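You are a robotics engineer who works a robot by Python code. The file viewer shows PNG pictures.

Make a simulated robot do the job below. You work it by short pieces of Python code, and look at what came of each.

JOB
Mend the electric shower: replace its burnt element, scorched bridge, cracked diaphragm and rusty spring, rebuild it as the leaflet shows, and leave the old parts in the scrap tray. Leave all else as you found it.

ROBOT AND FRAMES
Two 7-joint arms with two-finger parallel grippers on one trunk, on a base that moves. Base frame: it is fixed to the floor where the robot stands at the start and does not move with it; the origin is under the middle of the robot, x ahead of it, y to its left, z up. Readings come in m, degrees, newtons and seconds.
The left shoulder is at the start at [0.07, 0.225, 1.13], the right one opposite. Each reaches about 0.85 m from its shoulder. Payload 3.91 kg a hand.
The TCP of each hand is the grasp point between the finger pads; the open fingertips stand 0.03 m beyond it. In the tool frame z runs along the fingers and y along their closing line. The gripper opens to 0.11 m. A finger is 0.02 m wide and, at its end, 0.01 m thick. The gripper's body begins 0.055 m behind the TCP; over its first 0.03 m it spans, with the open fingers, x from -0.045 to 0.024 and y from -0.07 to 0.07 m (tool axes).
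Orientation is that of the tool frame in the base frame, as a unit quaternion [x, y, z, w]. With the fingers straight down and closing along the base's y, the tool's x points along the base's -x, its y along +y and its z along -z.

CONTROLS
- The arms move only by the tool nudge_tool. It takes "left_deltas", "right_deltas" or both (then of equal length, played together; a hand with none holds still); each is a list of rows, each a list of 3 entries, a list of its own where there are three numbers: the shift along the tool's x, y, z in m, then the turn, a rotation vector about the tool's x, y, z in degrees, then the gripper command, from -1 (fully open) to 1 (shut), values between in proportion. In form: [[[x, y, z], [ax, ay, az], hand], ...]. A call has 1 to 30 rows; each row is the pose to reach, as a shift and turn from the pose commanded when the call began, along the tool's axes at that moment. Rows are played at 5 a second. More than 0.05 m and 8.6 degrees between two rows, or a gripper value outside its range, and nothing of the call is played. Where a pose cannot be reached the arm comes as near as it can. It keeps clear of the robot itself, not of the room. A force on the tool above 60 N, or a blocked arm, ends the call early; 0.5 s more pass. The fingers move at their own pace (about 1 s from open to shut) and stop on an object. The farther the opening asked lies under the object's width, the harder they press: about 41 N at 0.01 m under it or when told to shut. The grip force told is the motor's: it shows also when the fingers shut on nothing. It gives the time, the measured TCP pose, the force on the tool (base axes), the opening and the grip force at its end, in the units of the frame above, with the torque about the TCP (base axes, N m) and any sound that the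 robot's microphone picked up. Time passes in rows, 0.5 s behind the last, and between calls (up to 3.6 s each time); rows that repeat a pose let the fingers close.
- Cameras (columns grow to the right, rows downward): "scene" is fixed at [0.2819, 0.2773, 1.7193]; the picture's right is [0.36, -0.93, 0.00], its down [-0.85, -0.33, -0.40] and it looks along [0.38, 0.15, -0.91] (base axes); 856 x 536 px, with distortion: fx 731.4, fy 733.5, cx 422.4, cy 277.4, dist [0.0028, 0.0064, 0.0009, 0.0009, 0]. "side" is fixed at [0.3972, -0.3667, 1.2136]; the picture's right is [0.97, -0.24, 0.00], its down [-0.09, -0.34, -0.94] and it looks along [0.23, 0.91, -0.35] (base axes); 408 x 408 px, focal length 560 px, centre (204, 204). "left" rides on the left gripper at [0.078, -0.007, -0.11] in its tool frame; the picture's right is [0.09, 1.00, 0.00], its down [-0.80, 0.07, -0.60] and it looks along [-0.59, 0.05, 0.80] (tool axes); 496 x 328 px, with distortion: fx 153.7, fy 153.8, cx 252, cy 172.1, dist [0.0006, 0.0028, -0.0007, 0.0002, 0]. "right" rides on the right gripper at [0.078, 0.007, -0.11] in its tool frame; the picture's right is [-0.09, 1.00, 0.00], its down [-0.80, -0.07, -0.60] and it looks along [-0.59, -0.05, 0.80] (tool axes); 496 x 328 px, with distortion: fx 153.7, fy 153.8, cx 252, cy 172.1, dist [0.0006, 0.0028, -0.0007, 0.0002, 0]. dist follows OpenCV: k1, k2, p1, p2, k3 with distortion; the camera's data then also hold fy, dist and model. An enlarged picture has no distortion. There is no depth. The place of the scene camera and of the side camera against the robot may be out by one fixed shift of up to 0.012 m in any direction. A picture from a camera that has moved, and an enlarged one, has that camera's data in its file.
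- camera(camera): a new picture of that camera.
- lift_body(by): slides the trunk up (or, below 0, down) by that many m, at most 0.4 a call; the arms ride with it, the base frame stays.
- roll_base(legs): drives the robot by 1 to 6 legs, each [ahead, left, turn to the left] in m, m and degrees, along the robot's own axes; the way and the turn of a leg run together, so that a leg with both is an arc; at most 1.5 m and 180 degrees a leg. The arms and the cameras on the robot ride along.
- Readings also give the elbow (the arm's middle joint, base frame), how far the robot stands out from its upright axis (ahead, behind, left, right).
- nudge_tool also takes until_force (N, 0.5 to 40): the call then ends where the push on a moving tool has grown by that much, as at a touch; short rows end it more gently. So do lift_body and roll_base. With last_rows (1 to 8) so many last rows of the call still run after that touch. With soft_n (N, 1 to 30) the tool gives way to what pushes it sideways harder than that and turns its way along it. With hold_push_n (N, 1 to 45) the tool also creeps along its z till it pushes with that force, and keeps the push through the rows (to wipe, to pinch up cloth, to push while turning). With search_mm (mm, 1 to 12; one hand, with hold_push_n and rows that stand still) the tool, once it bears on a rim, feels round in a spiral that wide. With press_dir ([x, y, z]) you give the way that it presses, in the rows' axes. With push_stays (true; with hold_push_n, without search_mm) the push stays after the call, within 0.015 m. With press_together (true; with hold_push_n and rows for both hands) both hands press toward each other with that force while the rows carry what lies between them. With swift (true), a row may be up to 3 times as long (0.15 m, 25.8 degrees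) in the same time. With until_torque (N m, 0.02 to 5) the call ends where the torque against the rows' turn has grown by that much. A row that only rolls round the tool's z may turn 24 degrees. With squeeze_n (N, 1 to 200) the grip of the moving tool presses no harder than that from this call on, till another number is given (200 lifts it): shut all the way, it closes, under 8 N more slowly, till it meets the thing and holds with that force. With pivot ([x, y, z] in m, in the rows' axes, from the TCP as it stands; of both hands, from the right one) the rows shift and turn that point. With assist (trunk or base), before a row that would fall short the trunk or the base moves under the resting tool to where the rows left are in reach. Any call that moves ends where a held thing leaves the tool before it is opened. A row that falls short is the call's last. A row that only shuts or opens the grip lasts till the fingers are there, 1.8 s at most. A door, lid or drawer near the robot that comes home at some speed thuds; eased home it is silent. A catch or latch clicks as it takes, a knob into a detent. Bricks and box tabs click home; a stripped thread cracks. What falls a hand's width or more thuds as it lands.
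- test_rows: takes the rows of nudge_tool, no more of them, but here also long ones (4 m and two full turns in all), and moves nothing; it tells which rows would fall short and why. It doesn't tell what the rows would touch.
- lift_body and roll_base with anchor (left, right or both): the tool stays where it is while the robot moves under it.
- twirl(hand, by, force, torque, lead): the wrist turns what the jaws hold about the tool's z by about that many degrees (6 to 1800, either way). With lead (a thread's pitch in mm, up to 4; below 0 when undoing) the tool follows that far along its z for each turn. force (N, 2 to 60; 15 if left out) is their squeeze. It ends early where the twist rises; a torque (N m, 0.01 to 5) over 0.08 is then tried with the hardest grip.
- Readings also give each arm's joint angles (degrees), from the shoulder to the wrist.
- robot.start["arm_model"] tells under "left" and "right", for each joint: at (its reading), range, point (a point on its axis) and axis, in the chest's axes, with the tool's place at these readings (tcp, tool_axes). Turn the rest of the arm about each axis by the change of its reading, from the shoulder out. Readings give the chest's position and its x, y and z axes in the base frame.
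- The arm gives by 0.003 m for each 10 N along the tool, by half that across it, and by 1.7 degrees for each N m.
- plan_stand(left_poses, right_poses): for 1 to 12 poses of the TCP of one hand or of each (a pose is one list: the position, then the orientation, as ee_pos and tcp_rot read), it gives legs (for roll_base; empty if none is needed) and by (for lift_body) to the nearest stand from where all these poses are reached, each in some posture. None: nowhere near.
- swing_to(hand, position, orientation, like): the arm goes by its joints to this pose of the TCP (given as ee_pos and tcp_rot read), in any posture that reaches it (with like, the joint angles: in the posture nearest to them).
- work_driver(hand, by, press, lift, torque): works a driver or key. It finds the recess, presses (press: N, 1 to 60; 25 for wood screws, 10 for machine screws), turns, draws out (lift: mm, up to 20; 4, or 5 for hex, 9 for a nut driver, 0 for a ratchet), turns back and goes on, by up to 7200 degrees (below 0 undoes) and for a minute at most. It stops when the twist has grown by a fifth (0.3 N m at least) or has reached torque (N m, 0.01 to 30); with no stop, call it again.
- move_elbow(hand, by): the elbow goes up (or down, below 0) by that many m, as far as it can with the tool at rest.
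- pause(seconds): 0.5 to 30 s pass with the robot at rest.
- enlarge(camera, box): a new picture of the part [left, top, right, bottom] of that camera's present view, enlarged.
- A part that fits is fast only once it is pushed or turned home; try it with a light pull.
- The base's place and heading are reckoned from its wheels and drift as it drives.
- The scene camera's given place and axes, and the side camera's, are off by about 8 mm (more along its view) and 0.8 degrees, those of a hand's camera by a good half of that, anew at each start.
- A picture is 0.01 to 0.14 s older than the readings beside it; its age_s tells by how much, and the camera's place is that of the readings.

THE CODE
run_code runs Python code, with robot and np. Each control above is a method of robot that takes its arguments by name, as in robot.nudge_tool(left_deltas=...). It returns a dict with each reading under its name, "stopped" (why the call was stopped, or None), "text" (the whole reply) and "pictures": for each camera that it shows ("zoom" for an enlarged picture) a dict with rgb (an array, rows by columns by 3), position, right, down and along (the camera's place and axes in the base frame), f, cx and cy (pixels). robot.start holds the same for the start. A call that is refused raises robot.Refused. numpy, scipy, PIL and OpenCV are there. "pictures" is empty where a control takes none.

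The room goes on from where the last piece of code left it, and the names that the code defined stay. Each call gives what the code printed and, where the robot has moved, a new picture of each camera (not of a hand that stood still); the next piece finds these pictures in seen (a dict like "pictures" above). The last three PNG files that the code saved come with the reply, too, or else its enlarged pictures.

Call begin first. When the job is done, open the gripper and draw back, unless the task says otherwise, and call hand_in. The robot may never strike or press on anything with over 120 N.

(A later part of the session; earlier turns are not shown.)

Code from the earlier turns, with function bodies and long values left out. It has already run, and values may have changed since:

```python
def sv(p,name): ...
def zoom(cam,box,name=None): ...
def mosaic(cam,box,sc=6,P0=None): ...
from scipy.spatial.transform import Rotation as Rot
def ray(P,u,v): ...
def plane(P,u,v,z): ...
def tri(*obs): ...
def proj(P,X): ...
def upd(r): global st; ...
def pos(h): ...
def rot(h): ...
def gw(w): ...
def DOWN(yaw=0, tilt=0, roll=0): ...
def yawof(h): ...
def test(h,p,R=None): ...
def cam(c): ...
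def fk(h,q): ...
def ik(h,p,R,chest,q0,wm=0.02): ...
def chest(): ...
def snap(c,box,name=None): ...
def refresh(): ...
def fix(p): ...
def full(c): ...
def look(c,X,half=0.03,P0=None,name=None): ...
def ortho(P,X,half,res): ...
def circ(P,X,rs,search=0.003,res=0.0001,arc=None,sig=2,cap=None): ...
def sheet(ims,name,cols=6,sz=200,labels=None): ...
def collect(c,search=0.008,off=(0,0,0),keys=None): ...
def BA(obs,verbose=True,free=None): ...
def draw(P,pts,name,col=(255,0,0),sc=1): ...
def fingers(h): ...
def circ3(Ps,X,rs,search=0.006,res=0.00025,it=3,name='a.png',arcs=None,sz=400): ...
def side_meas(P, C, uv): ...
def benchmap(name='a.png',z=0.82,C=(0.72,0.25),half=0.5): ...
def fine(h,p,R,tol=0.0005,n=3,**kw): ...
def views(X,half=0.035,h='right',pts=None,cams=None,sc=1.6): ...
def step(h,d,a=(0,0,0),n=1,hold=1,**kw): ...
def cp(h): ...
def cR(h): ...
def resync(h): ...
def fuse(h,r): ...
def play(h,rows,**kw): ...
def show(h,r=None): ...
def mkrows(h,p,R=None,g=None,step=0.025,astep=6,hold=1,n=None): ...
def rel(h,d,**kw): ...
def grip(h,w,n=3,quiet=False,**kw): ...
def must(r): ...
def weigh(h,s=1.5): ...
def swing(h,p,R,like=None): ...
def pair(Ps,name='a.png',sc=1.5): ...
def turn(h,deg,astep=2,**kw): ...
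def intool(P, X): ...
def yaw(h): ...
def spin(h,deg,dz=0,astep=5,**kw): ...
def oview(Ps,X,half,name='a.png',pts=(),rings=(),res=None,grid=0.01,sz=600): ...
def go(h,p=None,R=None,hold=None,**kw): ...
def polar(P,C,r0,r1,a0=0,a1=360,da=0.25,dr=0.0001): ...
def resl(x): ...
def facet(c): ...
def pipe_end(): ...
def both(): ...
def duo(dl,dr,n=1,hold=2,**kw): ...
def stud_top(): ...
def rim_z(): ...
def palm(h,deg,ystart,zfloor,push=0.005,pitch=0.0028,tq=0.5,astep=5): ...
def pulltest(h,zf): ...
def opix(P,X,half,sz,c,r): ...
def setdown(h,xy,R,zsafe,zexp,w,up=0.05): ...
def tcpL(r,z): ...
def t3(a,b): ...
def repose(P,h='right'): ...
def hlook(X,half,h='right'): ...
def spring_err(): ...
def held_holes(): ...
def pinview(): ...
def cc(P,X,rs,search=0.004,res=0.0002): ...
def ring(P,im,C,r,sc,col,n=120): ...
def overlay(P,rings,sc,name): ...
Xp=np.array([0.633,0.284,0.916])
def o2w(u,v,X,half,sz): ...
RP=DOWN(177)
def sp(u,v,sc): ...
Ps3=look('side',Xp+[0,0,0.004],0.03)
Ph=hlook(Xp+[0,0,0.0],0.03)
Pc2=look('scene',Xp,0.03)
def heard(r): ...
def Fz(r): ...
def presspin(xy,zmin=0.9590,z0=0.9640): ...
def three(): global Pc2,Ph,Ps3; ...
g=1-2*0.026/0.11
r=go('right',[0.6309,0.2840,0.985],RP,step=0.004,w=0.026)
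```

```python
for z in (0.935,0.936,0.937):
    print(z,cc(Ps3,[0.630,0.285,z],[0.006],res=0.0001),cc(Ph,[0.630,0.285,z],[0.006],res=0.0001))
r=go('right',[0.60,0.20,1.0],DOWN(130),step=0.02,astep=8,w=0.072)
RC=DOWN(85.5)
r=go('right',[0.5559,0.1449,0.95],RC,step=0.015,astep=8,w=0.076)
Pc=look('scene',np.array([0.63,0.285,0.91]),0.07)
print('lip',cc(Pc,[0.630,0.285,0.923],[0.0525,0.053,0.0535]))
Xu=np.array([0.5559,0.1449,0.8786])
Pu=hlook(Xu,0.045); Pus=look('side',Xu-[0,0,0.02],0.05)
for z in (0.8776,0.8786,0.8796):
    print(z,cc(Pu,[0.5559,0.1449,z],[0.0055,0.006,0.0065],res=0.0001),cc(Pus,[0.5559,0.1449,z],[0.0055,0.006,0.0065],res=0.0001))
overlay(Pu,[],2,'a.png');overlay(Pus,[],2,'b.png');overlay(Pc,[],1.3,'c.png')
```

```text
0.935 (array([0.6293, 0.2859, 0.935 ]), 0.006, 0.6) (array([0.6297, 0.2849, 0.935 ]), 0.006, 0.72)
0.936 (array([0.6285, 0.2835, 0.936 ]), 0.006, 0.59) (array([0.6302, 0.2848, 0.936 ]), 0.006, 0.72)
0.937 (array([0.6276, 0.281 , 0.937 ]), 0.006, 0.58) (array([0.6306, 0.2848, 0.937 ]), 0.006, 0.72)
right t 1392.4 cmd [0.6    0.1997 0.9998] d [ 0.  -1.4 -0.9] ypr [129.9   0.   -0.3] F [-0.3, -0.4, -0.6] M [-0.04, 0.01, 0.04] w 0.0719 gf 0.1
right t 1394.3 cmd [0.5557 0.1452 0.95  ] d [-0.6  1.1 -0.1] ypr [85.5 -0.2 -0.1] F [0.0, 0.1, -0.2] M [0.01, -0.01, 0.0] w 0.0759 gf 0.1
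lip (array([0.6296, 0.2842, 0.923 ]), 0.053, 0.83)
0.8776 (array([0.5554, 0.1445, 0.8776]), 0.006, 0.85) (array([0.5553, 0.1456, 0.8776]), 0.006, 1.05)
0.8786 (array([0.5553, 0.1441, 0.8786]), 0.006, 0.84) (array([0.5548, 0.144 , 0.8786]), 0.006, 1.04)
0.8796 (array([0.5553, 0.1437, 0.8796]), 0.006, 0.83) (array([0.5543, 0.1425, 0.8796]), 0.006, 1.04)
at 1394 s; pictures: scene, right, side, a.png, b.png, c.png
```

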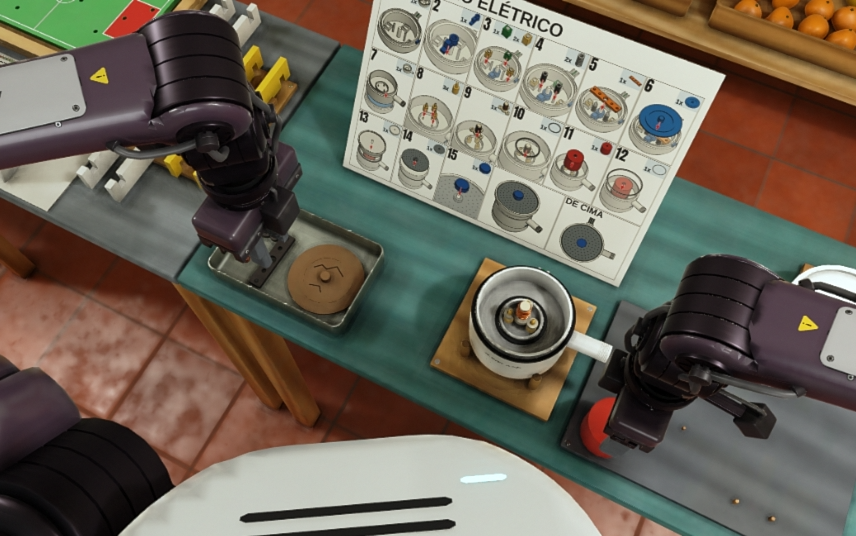

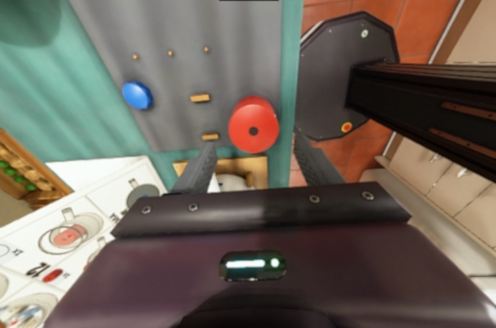

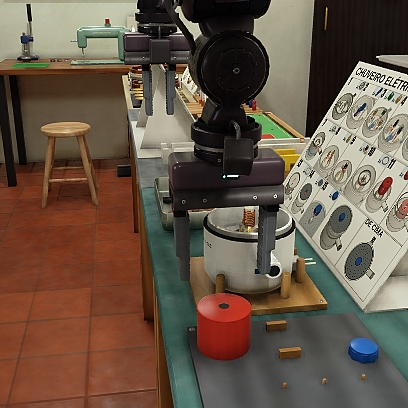

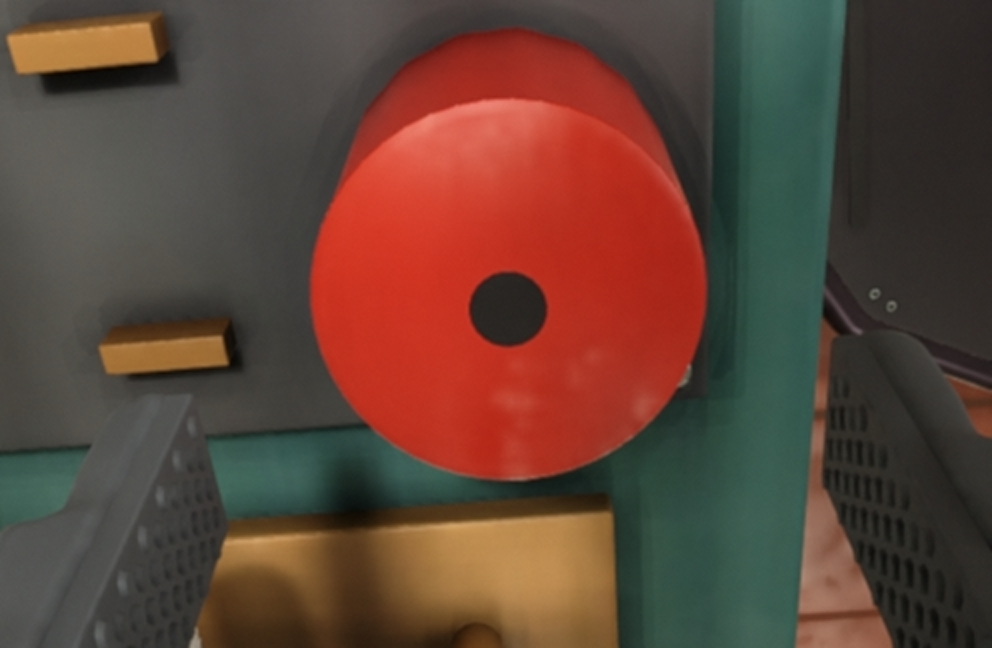

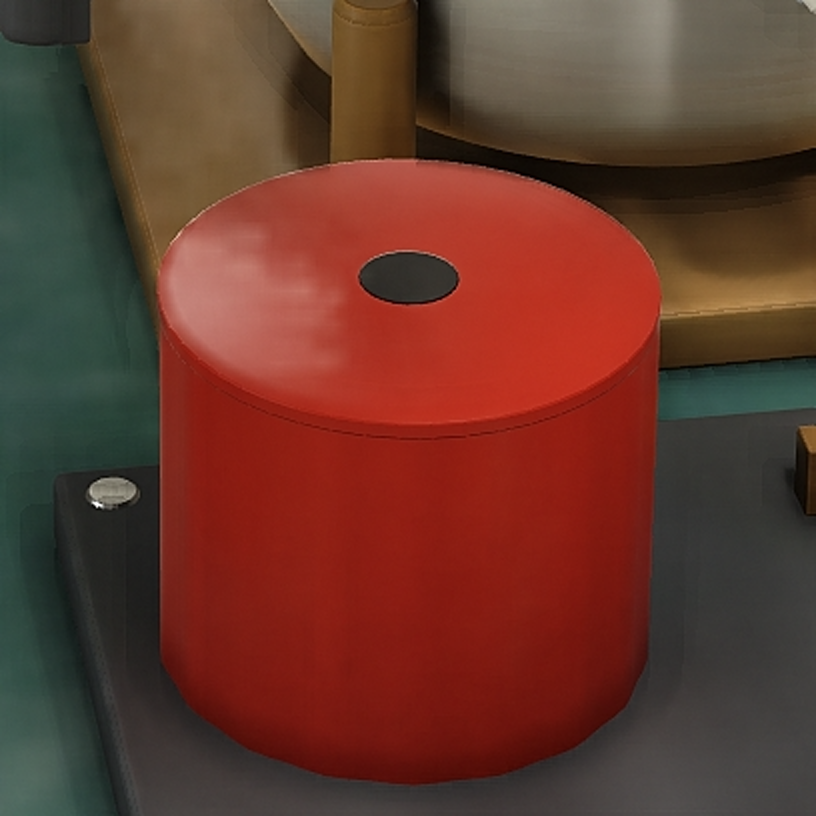

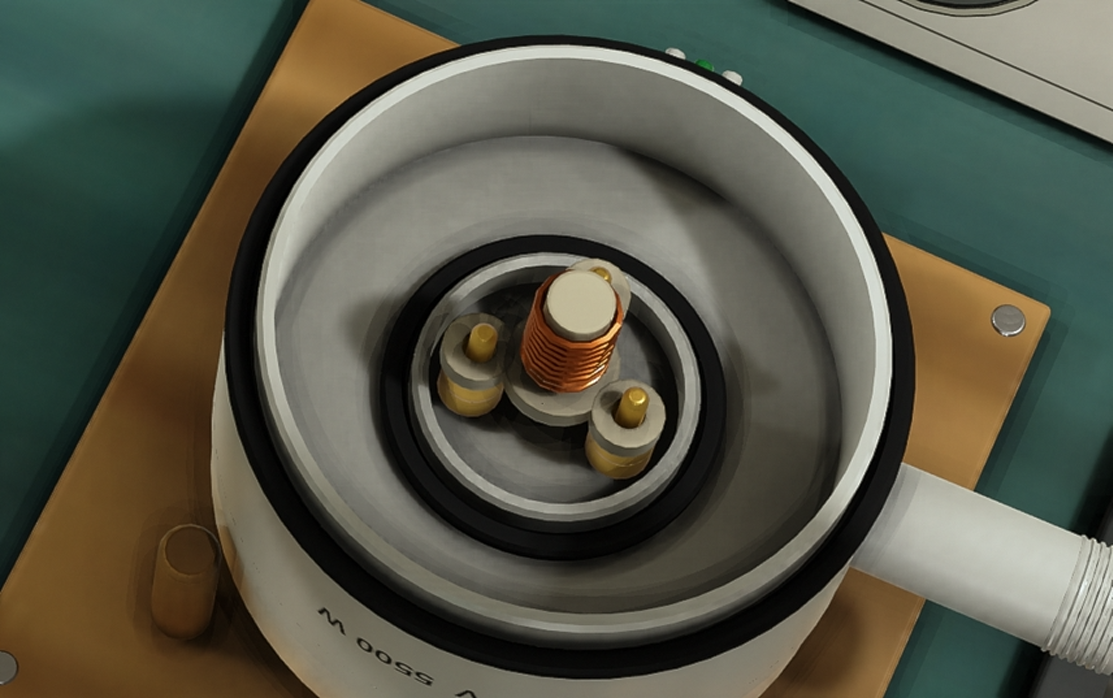

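```python
r=go('right',[0.5556,0.1443,0.915],RC,step=0.008)
r=go('right',[0.5556,0.1443,0.885],RC,step=0.003,until_force=4)
grip('right',0.064,squeeze_n=30)
grip('right',0.0,squeeze_n=200)
r=go('right',[0.5556,0.1443,0.90],RC,step=0.003)
r=go('right',[0.5556,0.1443,1.02],RC,step=0.015)
RS=DOWN(265.5)
r=go('right',[0.6302,0.2848,1.02],DOWN(175.5),step=0.015,astep=7)
r=go('right',[0.6302,0.2848,1.02],RS,astep=7)
r=go('right',[0.6302,0.2848,1.0],RS,step=0.005)
zt=cp('right')[2]-0.0065
Xu=np.array([0.6302,0.2848,zt])
Pu=hlook(Xu,0.045); Pus=look('side',Xu-[0,0,0.04],0.07); Pc=look('scene',np.array([0.63,0.285,0.94]),0.07)
for z in (zt-0.001,zt,zt+0.001):
    print(round(z,4),cc(Pu,[0.6302,0.2848,z],[0.006],res=0.0001),cc(Pus,[0.6302,0.2848,z],[0.006],res=0.0001))
rg=[([0.6298,0.2846,zt],0.030,(0,255,0)),([0.6298,0.2846,zt-0.051],0.030,(0,255,0)),([0.6298,0.2846,0.923],0.053,(0,0,255))]
overlay(Pus,rg,2.5,'b.png');overlay(Pc,rg,1.3,'c.png')
```

```text
right t 1396.0 cmd [0.5555 0.1441 0.9148] d [-0.6 -1.  -0.7] ypr [85.7 -0.2 -0.1] F [-0.4, 0.3, 0.0] M [-0.02, 0.0, -0.02] w 0.0759 gf 0.1
right t 1398.5 cmd [0.5559 0.144  0.8849] d [ 1.2 -1.3 -0.2] ypr [85.7 -0.2 -0.1] F [-0.8, -0.1, -1.1] M [-0.04, -0.04, -0.01] w 0.0759 gf 0.0
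right t 1399.7 cmd [0.5562 0.1437 0.8849] d [ 1.3 -1.1 -0. ] ypr [85.7 -0.2  0. ] F [0.1, 0.5, -0.1] M [0.0, 0.03, 0.03] w 0.0645 gf 0.0
right t 1401.1 cmd [0.5564 0.1435 0.885 ] d [ 0.9 -0.7  0.2] ypr [85.5 -0.2  0. ] F [-1.0, 0.0, 1.8] M [0.04, -0.01, 0.01] w 0.0585 gf 40.7
right t 1402.8 cmd [0.5557 0.1444 0.8998] d [ 0.2  0.3 -0.9] ypr [85.5 -0.2  0. ] F [0.1, 0.0, 0.5] M [0.0, -0.01, -0.03] w 0.0585 gf 41.0
right t 1405.2 cmd [0.5554 0.1449 1.02  ] d [-0.5  1.3 -0.1] ypr [85.5 -0.1  0.1] F [0.0, 0.5, 0.5] M [-0.04, 0.02, 0.03] w 0.0585 gf 41.2
right t 1408.5 cmd [0.6302 0.2849 1.0202] d [0.1 0.2 0.5] ypr [175.3   0.    0. ] F [0.0, 0.8, 0.0] M [0.03, 0.02, 0.0] w 0.0585 gf 41.1
right t 1411.6 cmd [0.6303 0.2852 1.0198] d [ 0.5  1.  -0.4] ypr [-94.6  -0.1  -0.1] F [0.0, 0.9, -0.2] M [0.02, 0.02, 0.01] w 0.0585 gf 40.8
right t 1412.7 cmd [0.6302 0.285  1.0004] d [0.2 0.7 1.6] ypr [-94.6  -0.1  -0.2] F [0.5, 0.2, -0.3] M [-0.02, 0.01, 0.04] w 0.0585 gf 40.8
0.9929 (array([0.6311, 0.284 , 0.9929]), 0.006, 0.67) (array([0.63  , 0.2888, 0.9929]), 0.006, 0.65)
0.9939 (array([0.6312, 0.2846, 0.9939]), 0.006, 0.66) (array([0.6289, 0.286 , 0.9939]), 0.006, 0.74)
0.9949 (array([0.6313, 0.2857, 0.9949]), 0.006, 0.66) (array([0.6279, 0.2829, 0.9949]), 0.006, 0.74)
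at 1413 s; pictures: scene, right, side, b.png, c.png
```

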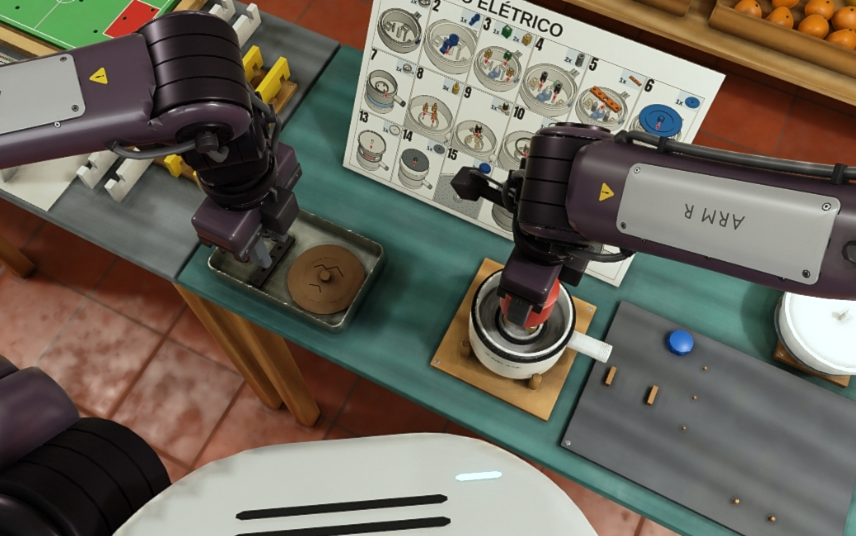

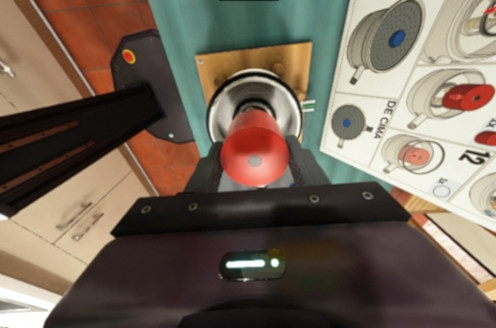

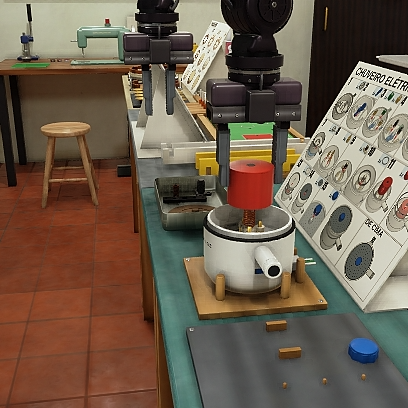

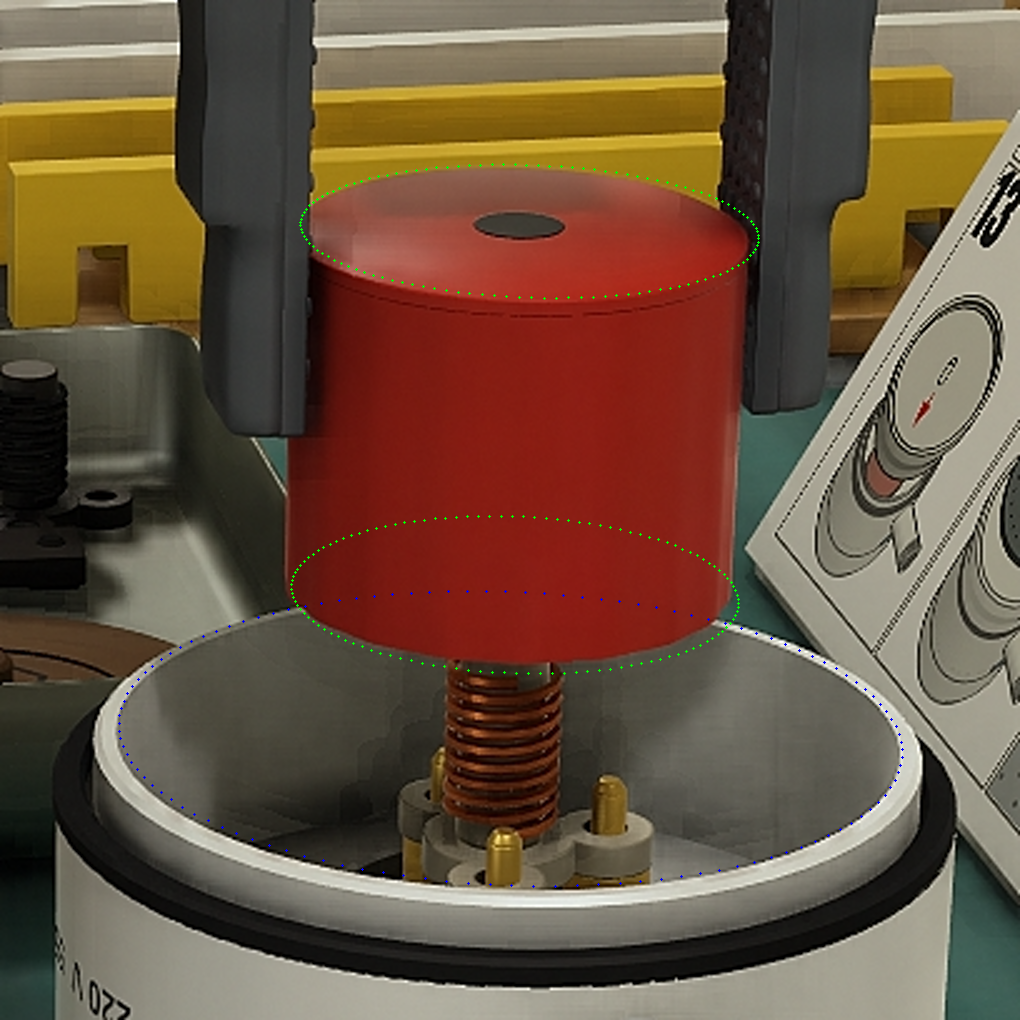

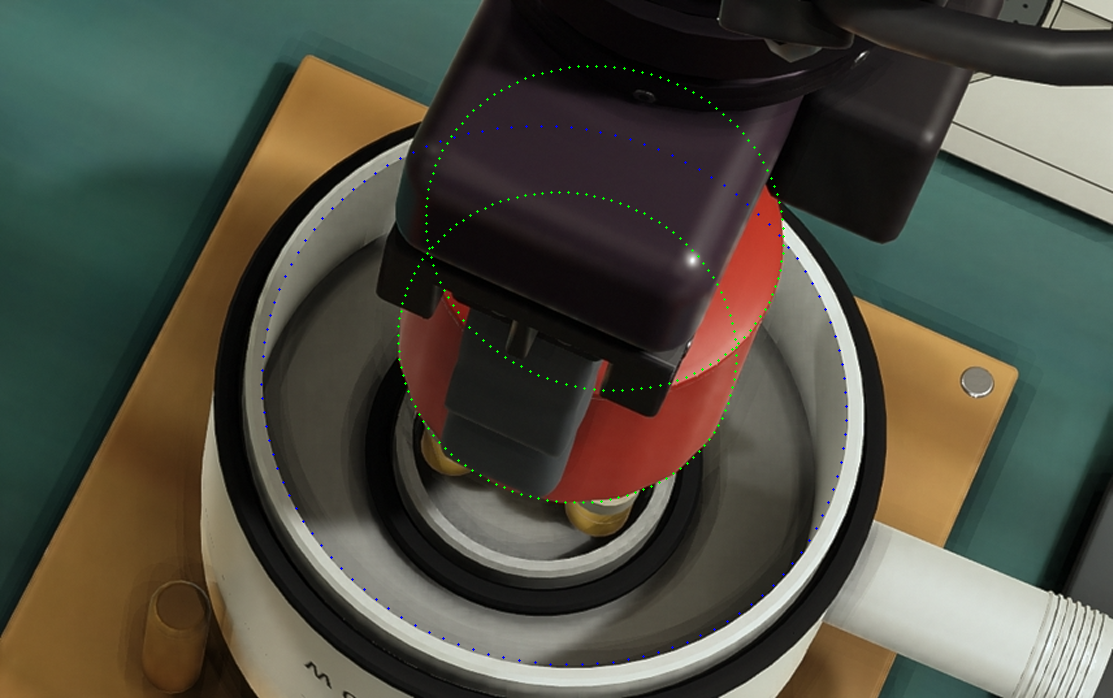

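```python
CX=np.array([0.6306,0.2848])
r=go('right',[*CX,0.972],RS,step=0.003,until_force=3)
r=go('right',[*CX,0.962],RS,step=0.001,until_force=3)
if not r['stopped']:
    r=go('right',[*CX,0.950],RS,step=0.0006,until_force=3)
print(weigh('right',1))
zt=cp('right')[2]-0.0065
Pus=look('side',np.array([0.63,0.285,0.93]),0.07); Pc=look('scene',np.array([0.63,0.285,0.92]),0.07); Pu=hlook(np.array([0.63,0.285,0.92]),0.06)
rg=[([0.6298,0.2846,zt],0.030,(0,255,0)),([0.6298,0.2846,zt-0.0495],0.030,(0,255,0))]
overlay(Pus,rg,2,'b.png');overlay(Pc,rg,1.3,'c.png');overlay(Pu,[],2,'a.png')
```

```text
right t 1415.1 cmd [0.6304 0.2849 0.9719] d [-0.7  0.2 -0.4] ypr [-94.6  -0.1  -0.2] F [-1.2, -0.6, -0.4] M [0.02, -0.02, -0.03] w 0.0585 gf 41.1
right t 1417.7 cmd [0.6307 0.2849 0.9617] d [ 0.2  0.4 -1.2] ypr [-94.6  -0.1  -0.1] F [0.4, 0.2, 0.1] M [-0.01, 0.0, -0.02] w 0.0585 gf 41.1
right t 1421.0 cmd [0.6306 0.2848 0.9529] d [ 0.7 -0.4  0. ] ypr [-94.6   0.1  -0.2] F [-0.5, 0.9, -0.7] M [0.0, 0.06, 0.02] w 0.0585 gf 41.3
   > stopped in row 14 (right hand): the force on the tool changed by as much as was asked; the commanded pose now lies on the row's line, as far along as the tool got
right t 1422.0 cmd [0.6306 0.2848 0.9529] d [ 0.8 -0.5  0. ] ypr [-94.6   0.1  -0.2] F [-1.8, 1.2, 0.3] M [0.05, 0.07, -0.02] w 0.0585 gf 40.8
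[-1.8  1.2  0.3]
at 1422 s; pictures: scene, right, side, b.png, c.png, a.png
```

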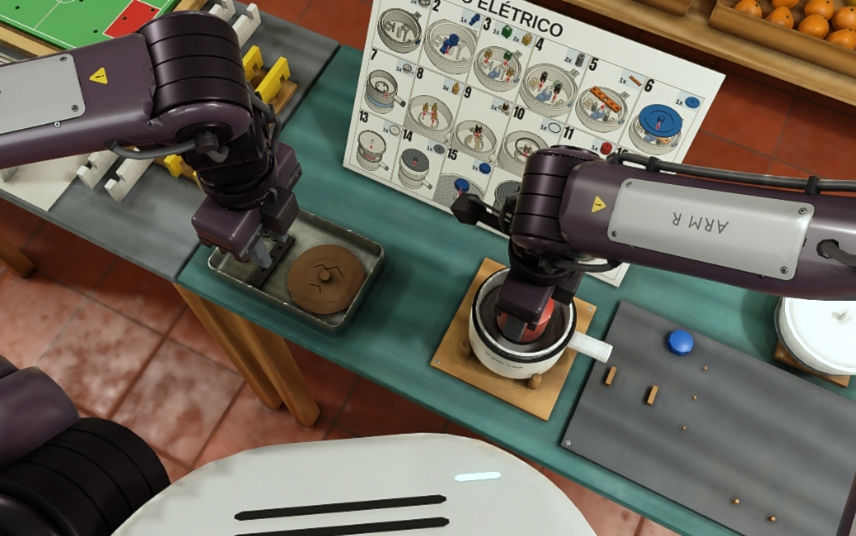

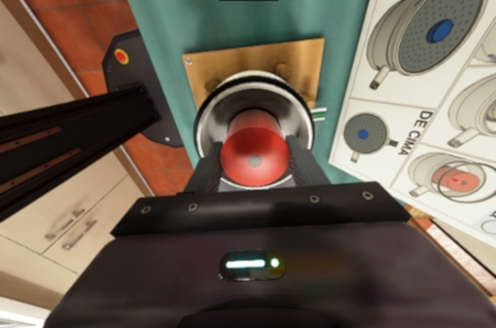

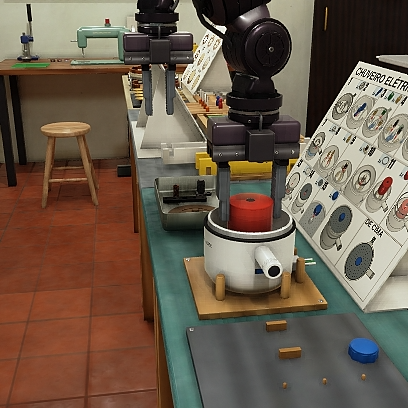

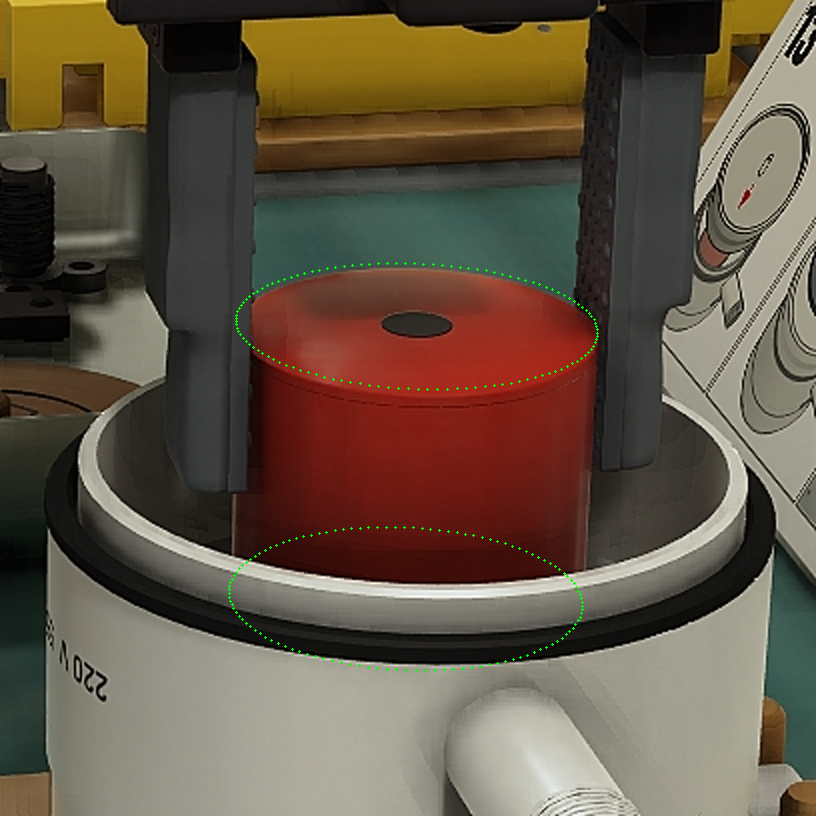

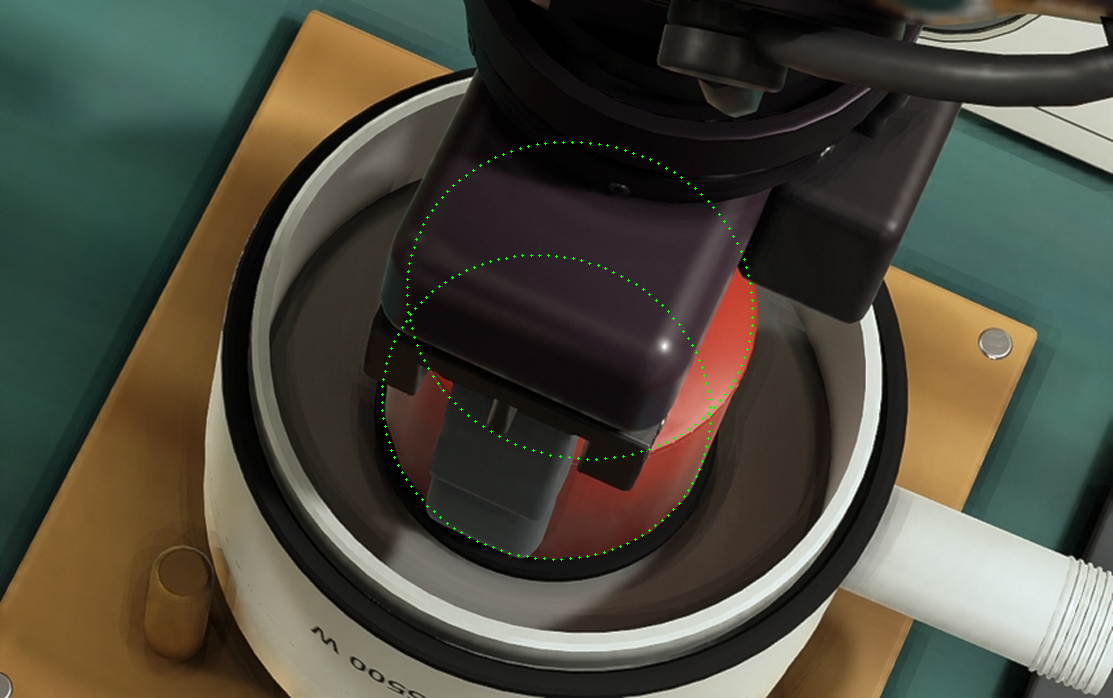

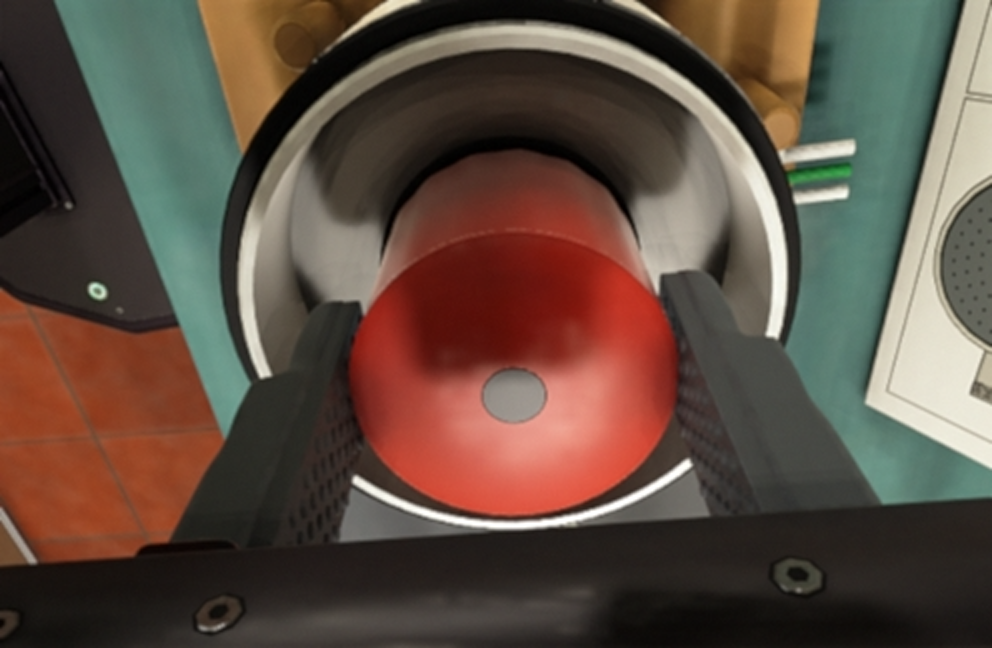

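```python
CX=np.array([0.6303,0.2850])
r=go('right',[*CX,0.9513],RS,step=0.0005)
r=spin('right',-20,dz=-0.0001,astep=4,until_torque=0.4)
print(yaw('right'))
```

```text
right t 1423.1 cmd [0.6303 0.285  0.9513] d [ 1.  -0.4  1.5] ypr [-94.6  -0.   -0.2] F [-1.9, 1.7, 5.0] M [-0.06, 0.05, -0.03] w 0.0585 gf 41.3
right t 1424.4 cmd [0.6303 0.285  0.9512] d [1.1 1.9 1.4] ypr [-114.1   -0.3    0.1] F [-0.4, 0.8, 3.9] M [0.06, 0.02, 0.02] w 0.0585 gf 40.8
245.50000000000006
at 1424 s; pictures: scene, right, side
```

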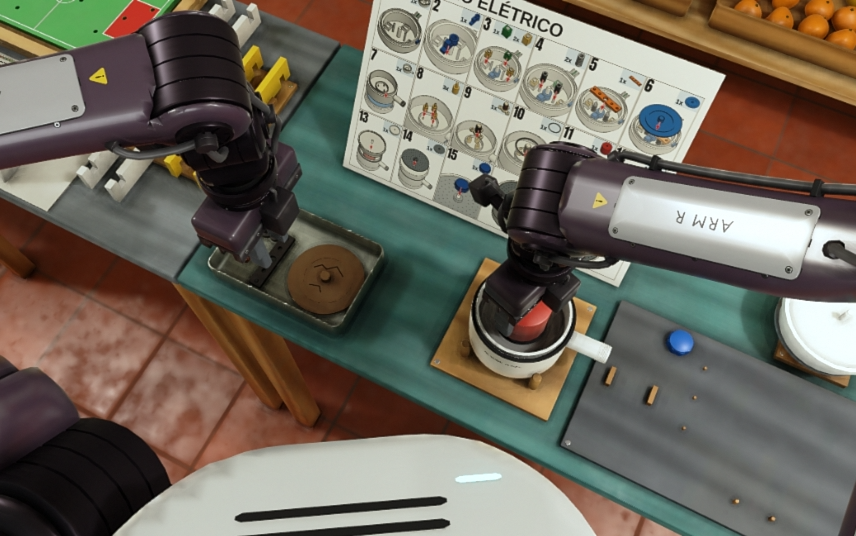

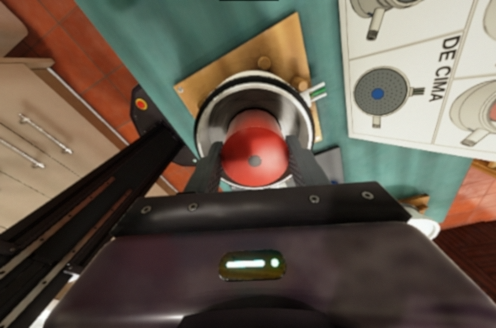

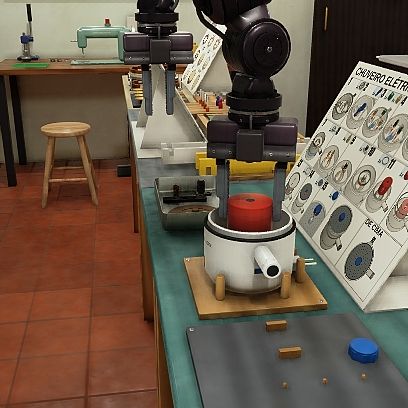

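```python
r=spin('right',-80,dz=-0.00045,astep=5,until_torque=0.4)
r=spin('right',-80,dz=-0.00045,astep=5,until_torque=0.4)
print(yaw('right'),cp('right'),pos('right'))
def cupz():
    P=look('side',np.array([0.63,0.285,0.94]),0.04)
    best=None
    for z in np.arange(0.940,0.949,0.0005):
        c=cc(P,[0.630,0.285,z],[0.006],res=0.0001,search=0.005)
        if c[2]>0.45 and (best is None or abs(c[0][1]-0.285)<abs(best[0][1]-0.285)): best=c
    return best
print(cupz())
zc=cp('right')[2]
r=go('right',[*CX,zc+0.0012],None,step=0.001)
grip('right',0.072)
r=spin('right',180,astep=8)
print(cupz())
r=go('right',[*CX,zc+0.0012],RS,step=0.001)
grip('right',0.0,squeeze_n=200)
r=go('right',[*CX,zc],RS,step=0.001)
r=spin('right',-90,dz=-0.0005,astep=5,until_torque=0.4)
r=spin('right',-90,dz=-0.0005,astep=5,until_torque=0.4)
print(cupz())
```

```text
right t 1428.0 cmd [0.6303 0.285  0.9508] d [0.7 1.5 1.4] ypr [165.2  -0.1   0.1] F [0.5, -1.6, 3.6] M [-0.01, 0.09, 0.09] w 0.0585 gf 41.1
right t 1431.7 cmd [0.6303 0.285  0.9503] d [ 0.3 -0.7  2.6] ypr [85.6 -0.2  0.1] F [-1.0, -1.6, 4.5] M [0.04, -0.07, 0.09] w 0.0585 gf 41.4
85.50000000000003 [0.6303 0.285  0.9503] [0.6306 0.2843 0.9529]
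(array([0.6289, 0.2844, 0.9455]), 0.006, 0.95)
right t 1432.6 cmd [0.6303 0.285  0.9515] d [ 0.1 -0.6  1.4] ypr [85.5 -0.2  0. ] F [0.4, 1.3, 2.3] M [0.32, 0.04, 0.01] w 0.0585 gf 40.8
right t 1434.0 cmd [0.6303 0.2847 0.9518] d [-0.1 -0.9  0.8] ypr [85.5  0.1  0.1] F [-0.2, -0.6, 0.4] M [-0.04, 0.01, -0.03] w 0.0719 gf 0.1
right t 1439.9 cmd [0.6302 0.2848 0.9514] d [-1.3  0.8 -0.8] ypr [-94.3  -0.4   0.1] F [0.0, 0.0, -0.2] M [-0.03, -0.01, -0.02] w 0.0719 gf 0.1
(array([0.6287, 0.2844, 0.9455]), 0.006, 0.96)
right t 1440.6 cmd [0.6301 0.2852 0.9517] d [-0.6  0.8  0.6] ypr [-94.3  -0.3   0.2] F [-0.1, -0.5, 0.5] M [-0.03, 0.01, -0.05] w 0.0719 gf 0.0
right t 1442.1 cmd [0.63   0.2853 0.9518] d [-0.5  0.4  0.4] ypr [-94.3   0.    0. ] F [-0.6, 1.3, 0.3] M [0.01, 0.09, -0.02] w 0.0588 gf 41.3
right t 1442.8 cmd [0.6303 0.285  0.9503] d [-0.9  0.5  1.9] ypr [-94.5   0.2  -0. ] F [1.1, 1.3, 2.4] M [0.07, 0.07, 0.01] w 0.0588 gf 40.9
right t 1446.8 cmd [0.6303 0.285  0.9498] d [-0.5 -0.2  1.6] ypr [175.4  -0.   -0.1] F [-0.3, 0.7, 2.8] M [0.04, -0.04, 0.01] w 0.0588 gf 41.2
right t 1450.9 cmd [0.6303 0.285  0.9493] d [-0.9 -0.6  1.6] ypr [85.4 -0.1 -0.2] F [2.1, 0.9, 4.4] M [0.04, 0.01, 0.05] w 0.0588 gf 40.9
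(array([0.6293, 0.2852, 0.944 ]), 0.006, 0.95)
at 1451 s; pictures: scene, right, side, 1728_zoom.png, 1734_zoom.png, 1741_zoom.png
```

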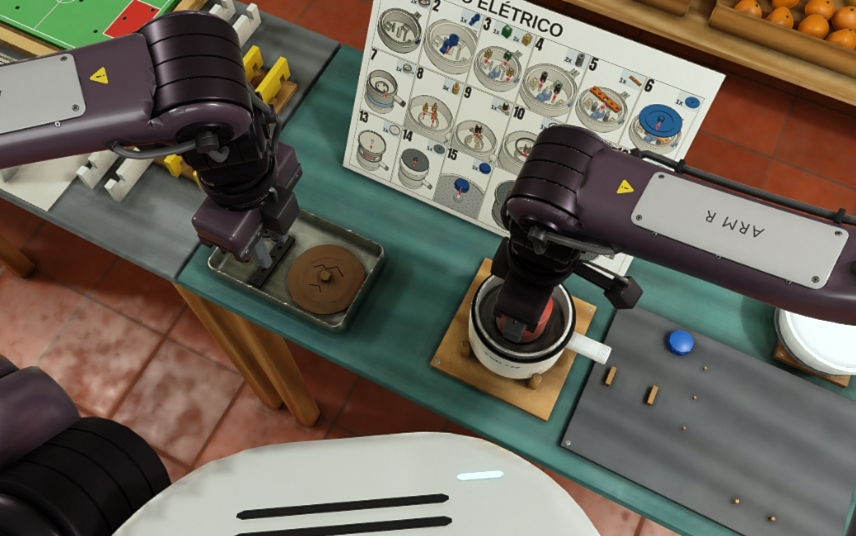

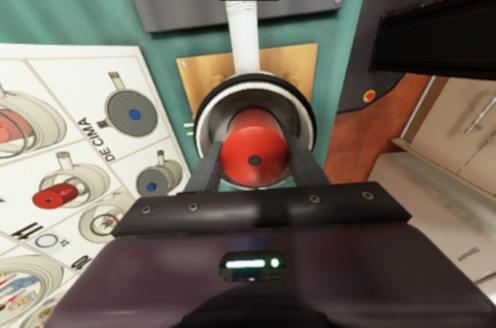

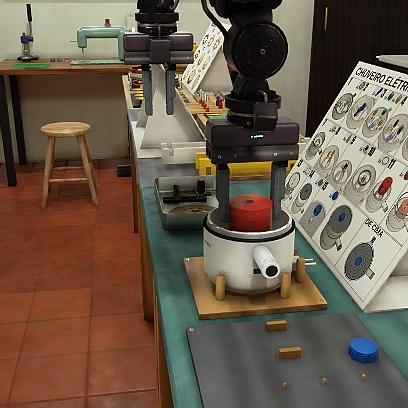

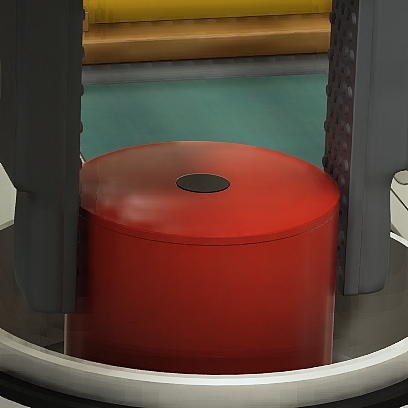

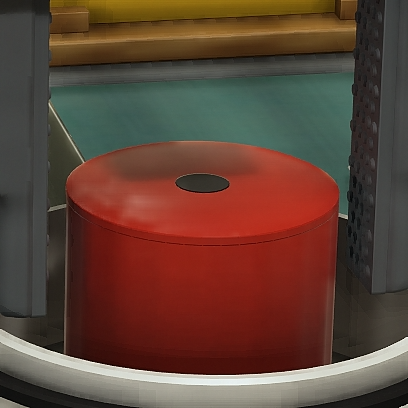

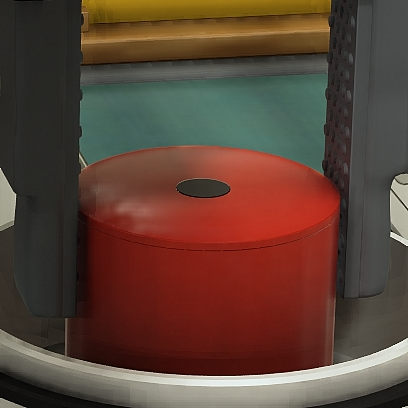

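```python
def regrip_cup():
    zc=cp('right')[2]
    go('right',[*CX,zc+0.0013],None,step=0.001,quiet=True)
    grip('right',0.072,quiet=True)
    spin('right',265.5-yaw('right'),astep=8,quiet=True)
    go('right',[*CX,zc+0.0013],RS,step=0.001,quiet=True)
    grip('right',0.0,squeeze_n=200)
    go('right',[*CX,zc],RS,step=0.001,quiet=True)
tot=360
for k in range(3):
    regrip_cup()
    y0=yaw('right')
    for j in range(3):
        r=spin('right',-60,dz=-0.00033,astep=4,until_torque=0.25)
        if r['stopped'] or r['right_moment'][2]>0.3: break
    tot+=y0-yaw('right'); print('total',tot,cupz())
    if r['stopped'] or r['right_moment'][2]>0.3: break
```

```text
Traceback (most recent call last):
  File "code142", line 11, in <module>
    regrip_cup()
    ~~~~~~~~~~^^
  File "code142", line 5, in regrip_cup
    spin('right',265.5-yaw('right'),astep=8,quiet=True)
    ~~~~^^^^^^^^^^^^^^^^^^^^^^^^^^^^^^^^^^^^^^^^^^^^^^^
  File "code27", line 6, in spin
    r=go(h,cp(h)+[0,0,dz/n],Rot.from_euler('z',deg/n,degrees=True)*cR(h),astep=astep,quiet=i<n-1,**kw)
TypeError: go() got multiple values for keyword argument 'quiet'
at 1453 s; pictures: scene, right, side
```

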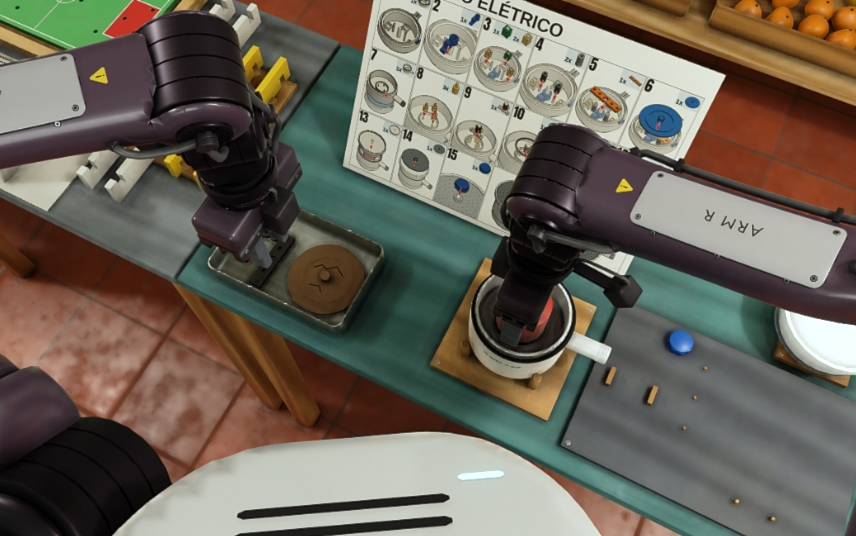

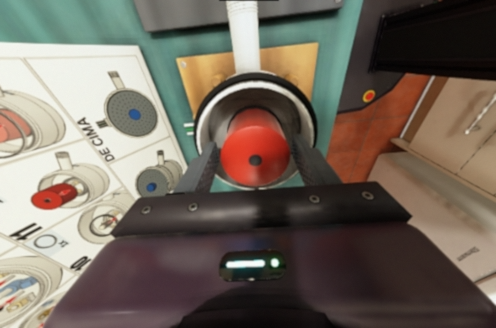

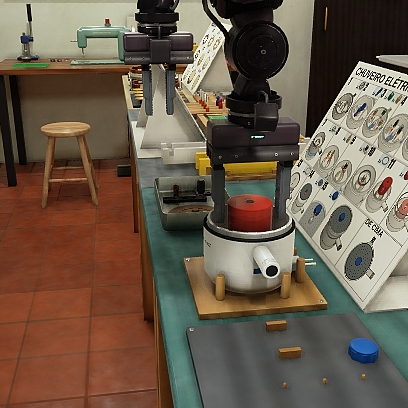

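```python
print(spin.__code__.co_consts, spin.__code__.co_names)
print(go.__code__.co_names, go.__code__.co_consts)
SND=[]
def LOG(r):
    if r is not None and heard(r): SND.append((r['time_s'],heard(r))); print('   SOUND',r['time_s'],heard(r))
    return r
def spin2(h,deg,dz=0,astep=5,quiet=False,**kw):
    n=int(np.ceil(abs(deg)/90.01))
    for i in range(n):
        r=go(h,cp(h)+[0,0,dz/n],Rot.from_euler('z',deg/n,degrees=True)*cR(h),astep=astep,quiet=quiet or i<n-1,**kw)
        LOG(r)
        if r['stopped']: break
    return r
def regrip_cup(first=False):
    zc=cp('right')[2]-(0.0013 if first else 0)
    LOG(go('right',[*CX,zc+0.0013],None,step=0.001,quiet=True))
    LOG(grip('right',0.072,quiet=True))
    spin2('right',265.5-yaw('right'),astep=8,quiet=True)
    LOG(go('right',[*CX,zc+0.0013],RS,step=0.001,quiet=True))
    LOG(grip('right',0.0,squeeze_n=200))
    LOG(go('right',[*CX,zc],RS,step=0.001,quiet=True))
tot=360
for k in range(3):
    regrip_cup(k==0)
    y0=yaw('right')
    for j in range(3):
        r=spin2('right',-60,dz=-0.00033,astep=4,until_torque=0.25)
        if r['stopped'] or r['right_moment'][2]>0.3: break
    tot+=y0-yaw('right'); print('total',tot,cupz())
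    if r['stopped'] or r['right_moment'][2]>0.3: break
```

```text
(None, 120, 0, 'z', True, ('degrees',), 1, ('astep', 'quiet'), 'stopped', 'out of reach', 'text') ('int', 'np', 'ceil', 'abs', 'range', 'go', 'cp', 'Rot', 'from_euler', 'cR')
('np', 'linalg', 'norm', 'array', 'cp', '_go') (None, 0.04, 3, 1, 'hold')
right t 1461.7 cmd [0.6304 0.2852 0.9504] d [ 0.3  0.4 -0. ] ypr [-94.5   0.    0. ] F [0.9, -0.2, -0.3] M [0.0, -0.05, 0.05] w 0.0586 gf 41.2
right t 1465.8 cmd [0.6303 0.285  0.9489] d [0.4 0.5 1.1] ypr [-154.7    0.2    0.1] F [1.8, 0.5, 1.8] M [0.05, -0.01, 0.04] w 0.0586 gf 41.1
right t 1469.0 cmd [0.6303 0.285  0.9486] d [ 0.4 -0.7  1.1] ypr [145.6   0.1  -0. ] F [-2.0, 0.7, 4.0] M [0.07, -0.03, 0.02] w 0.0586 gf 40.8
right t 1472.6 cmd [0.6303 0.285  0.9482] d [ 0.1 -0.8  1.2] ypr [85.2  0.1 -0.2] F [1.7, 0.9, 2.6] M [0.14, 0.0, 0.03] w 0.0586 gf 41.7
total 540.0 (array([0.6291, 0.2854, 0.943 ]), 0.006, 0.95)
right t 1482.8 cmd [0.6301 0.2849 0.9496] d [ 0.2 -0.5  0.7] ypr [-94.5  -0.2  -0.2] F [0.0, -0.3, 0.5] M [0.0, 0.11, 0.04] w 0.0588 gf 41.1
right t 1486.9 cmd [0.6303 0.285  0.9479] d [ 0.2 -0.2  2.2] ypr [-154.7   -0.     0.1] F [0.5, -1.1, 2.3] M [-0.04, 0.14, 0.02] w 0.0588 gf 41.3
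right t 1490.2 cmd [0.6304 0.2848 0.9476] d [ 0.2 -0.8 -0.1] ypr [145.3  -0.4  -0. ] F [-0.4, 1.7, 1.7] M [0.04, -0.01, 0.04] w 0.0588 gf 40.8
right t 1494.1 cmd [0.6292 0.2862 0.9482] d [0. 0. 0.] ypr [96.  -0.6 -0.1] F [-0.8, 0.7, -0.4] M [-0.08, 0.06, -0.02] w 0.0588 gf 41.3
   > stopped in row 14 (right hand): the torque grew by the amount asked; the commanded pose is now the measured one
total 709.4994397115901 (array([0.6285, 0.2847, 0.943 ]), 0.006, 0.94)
at 1494 s; pictures: scene, right, side, 1758_zoom.png, 1771_zoom.png
```

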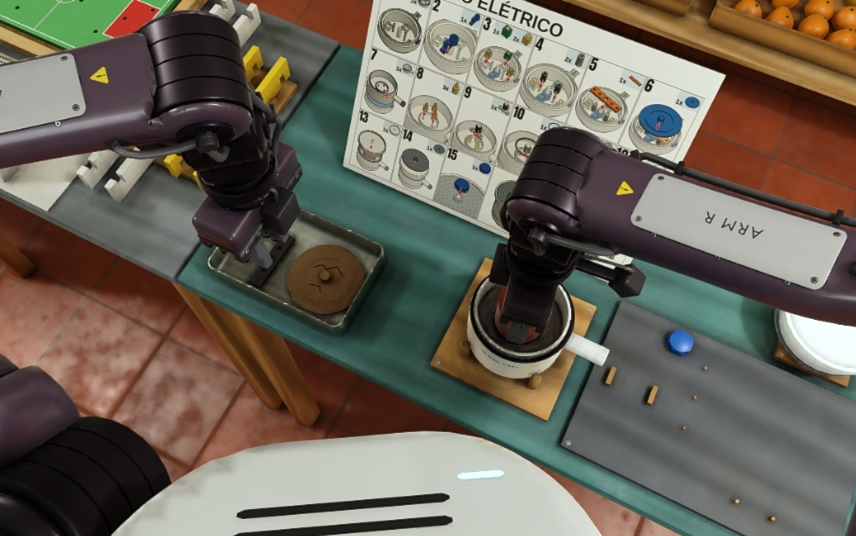

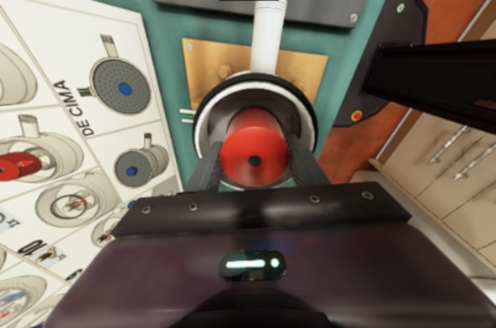

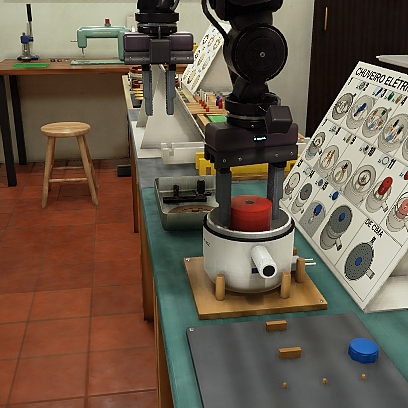

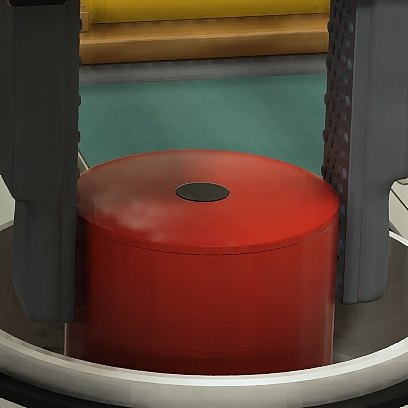

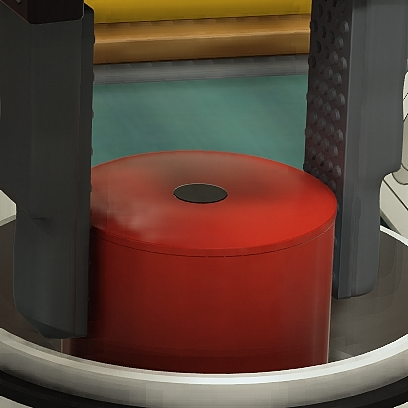

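```python
p=np.array([0.6296,0.2856,0.9470])
r=go('right',p,DOWN(yaw('right')),step=0.001)
for j in range(16):
    r=LOG(go('right',p,DOWN(yaw('right')-3),astep=1.5,hold=2))
    if r['stopped'] or r['right_moment'][2]>0.58: break
print(cupz())
```

```text
right t 1494.9 cmd [0.6302 0.2862 0.9471] d [0.7 0.6 0.2] ypr [95.8 -0.2 -0. ] F [-1.1, 1.3, 1.1] M [0.14, 0.04, 0.07] w 0.0588 gf 40.8
right t 1496.2 cmd [0.6296 0.2856 0.947 ] d [1.2 1.5 0.5] ypr [93.4 -0.5 -0.3] F [0.7, 3.9, 1.1] M [0.26, 0.03, 0.23] w 0.0588 gf 40.6
right t 1497.0 cmd [0.6296 0.2856 0.947 ] d [1.2 1.7 0.5] ypr [90.7 -0.6 -0.2] F [1.4, 3.0, 3.2] M [0.1, -0.08, 0.3] w 0.0588 gf 40.4
right t 1498.1 cmd [0.6296 0.2856 0.947 ] d [0.9 1.7 0.4] ypr [87.6 -0.6 -0.4] F [1.9, 4.4, 1.1] M [0.27, -0.07, 0.34] w 0.0588 gf 41.4
right t 1499.2 cmd [0.6296 0.2856 0.947 ] d [1.  2.  0.5] ypr [84.8 -0.7 -0.2] F [1.2, 4.7, 2.7] M [0.27, -0.05, 0.37] w 0.0588 gf 40.6
right t 1500.3 cmd [0.6296 0.2856 0.947 ] d [1.1 2.  0.5] ypr [81.8 -0.8 -0.1] F [1.2, 4.5, -0.2] M [0.27, -0.05, 0.47] w 0.0588 gf 41.0
right t 1501.4 cmd [0.6296 0.2856 0.947 ] d [1.  2.8 0.9] ypr [79.1 -0.7 -0.3] F [-0.8, 4.7, 1.8] M [0.14, 0.13, 0.49] w 0.0588 gf 41.4
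right t 1502.3 cmd [0.6296 0.2856 0.947 ] d [0.9 2.9 0.9] ypr [76.2 -0.6 -0.2] F [1.8, 4.5, 3.5] M [0.2, 0.13, 0.57] w 0.0588 gf 40.9
right t 1503.4 cmd [0.6296 0.2856 0.947 ] d [0.9 2.9 0.9] ypr [73.2 -0.6 -0.3] F [2.2, 5.3, 3.2] M [0.26, 0.11, 0.65] w 0.0588 gf 40.2
(array([0.6283, 0.2853, 0.9435]), 0.006, 0.97)
at 1503 s; pictures: scene, right, side, 1783_zoom.png
```

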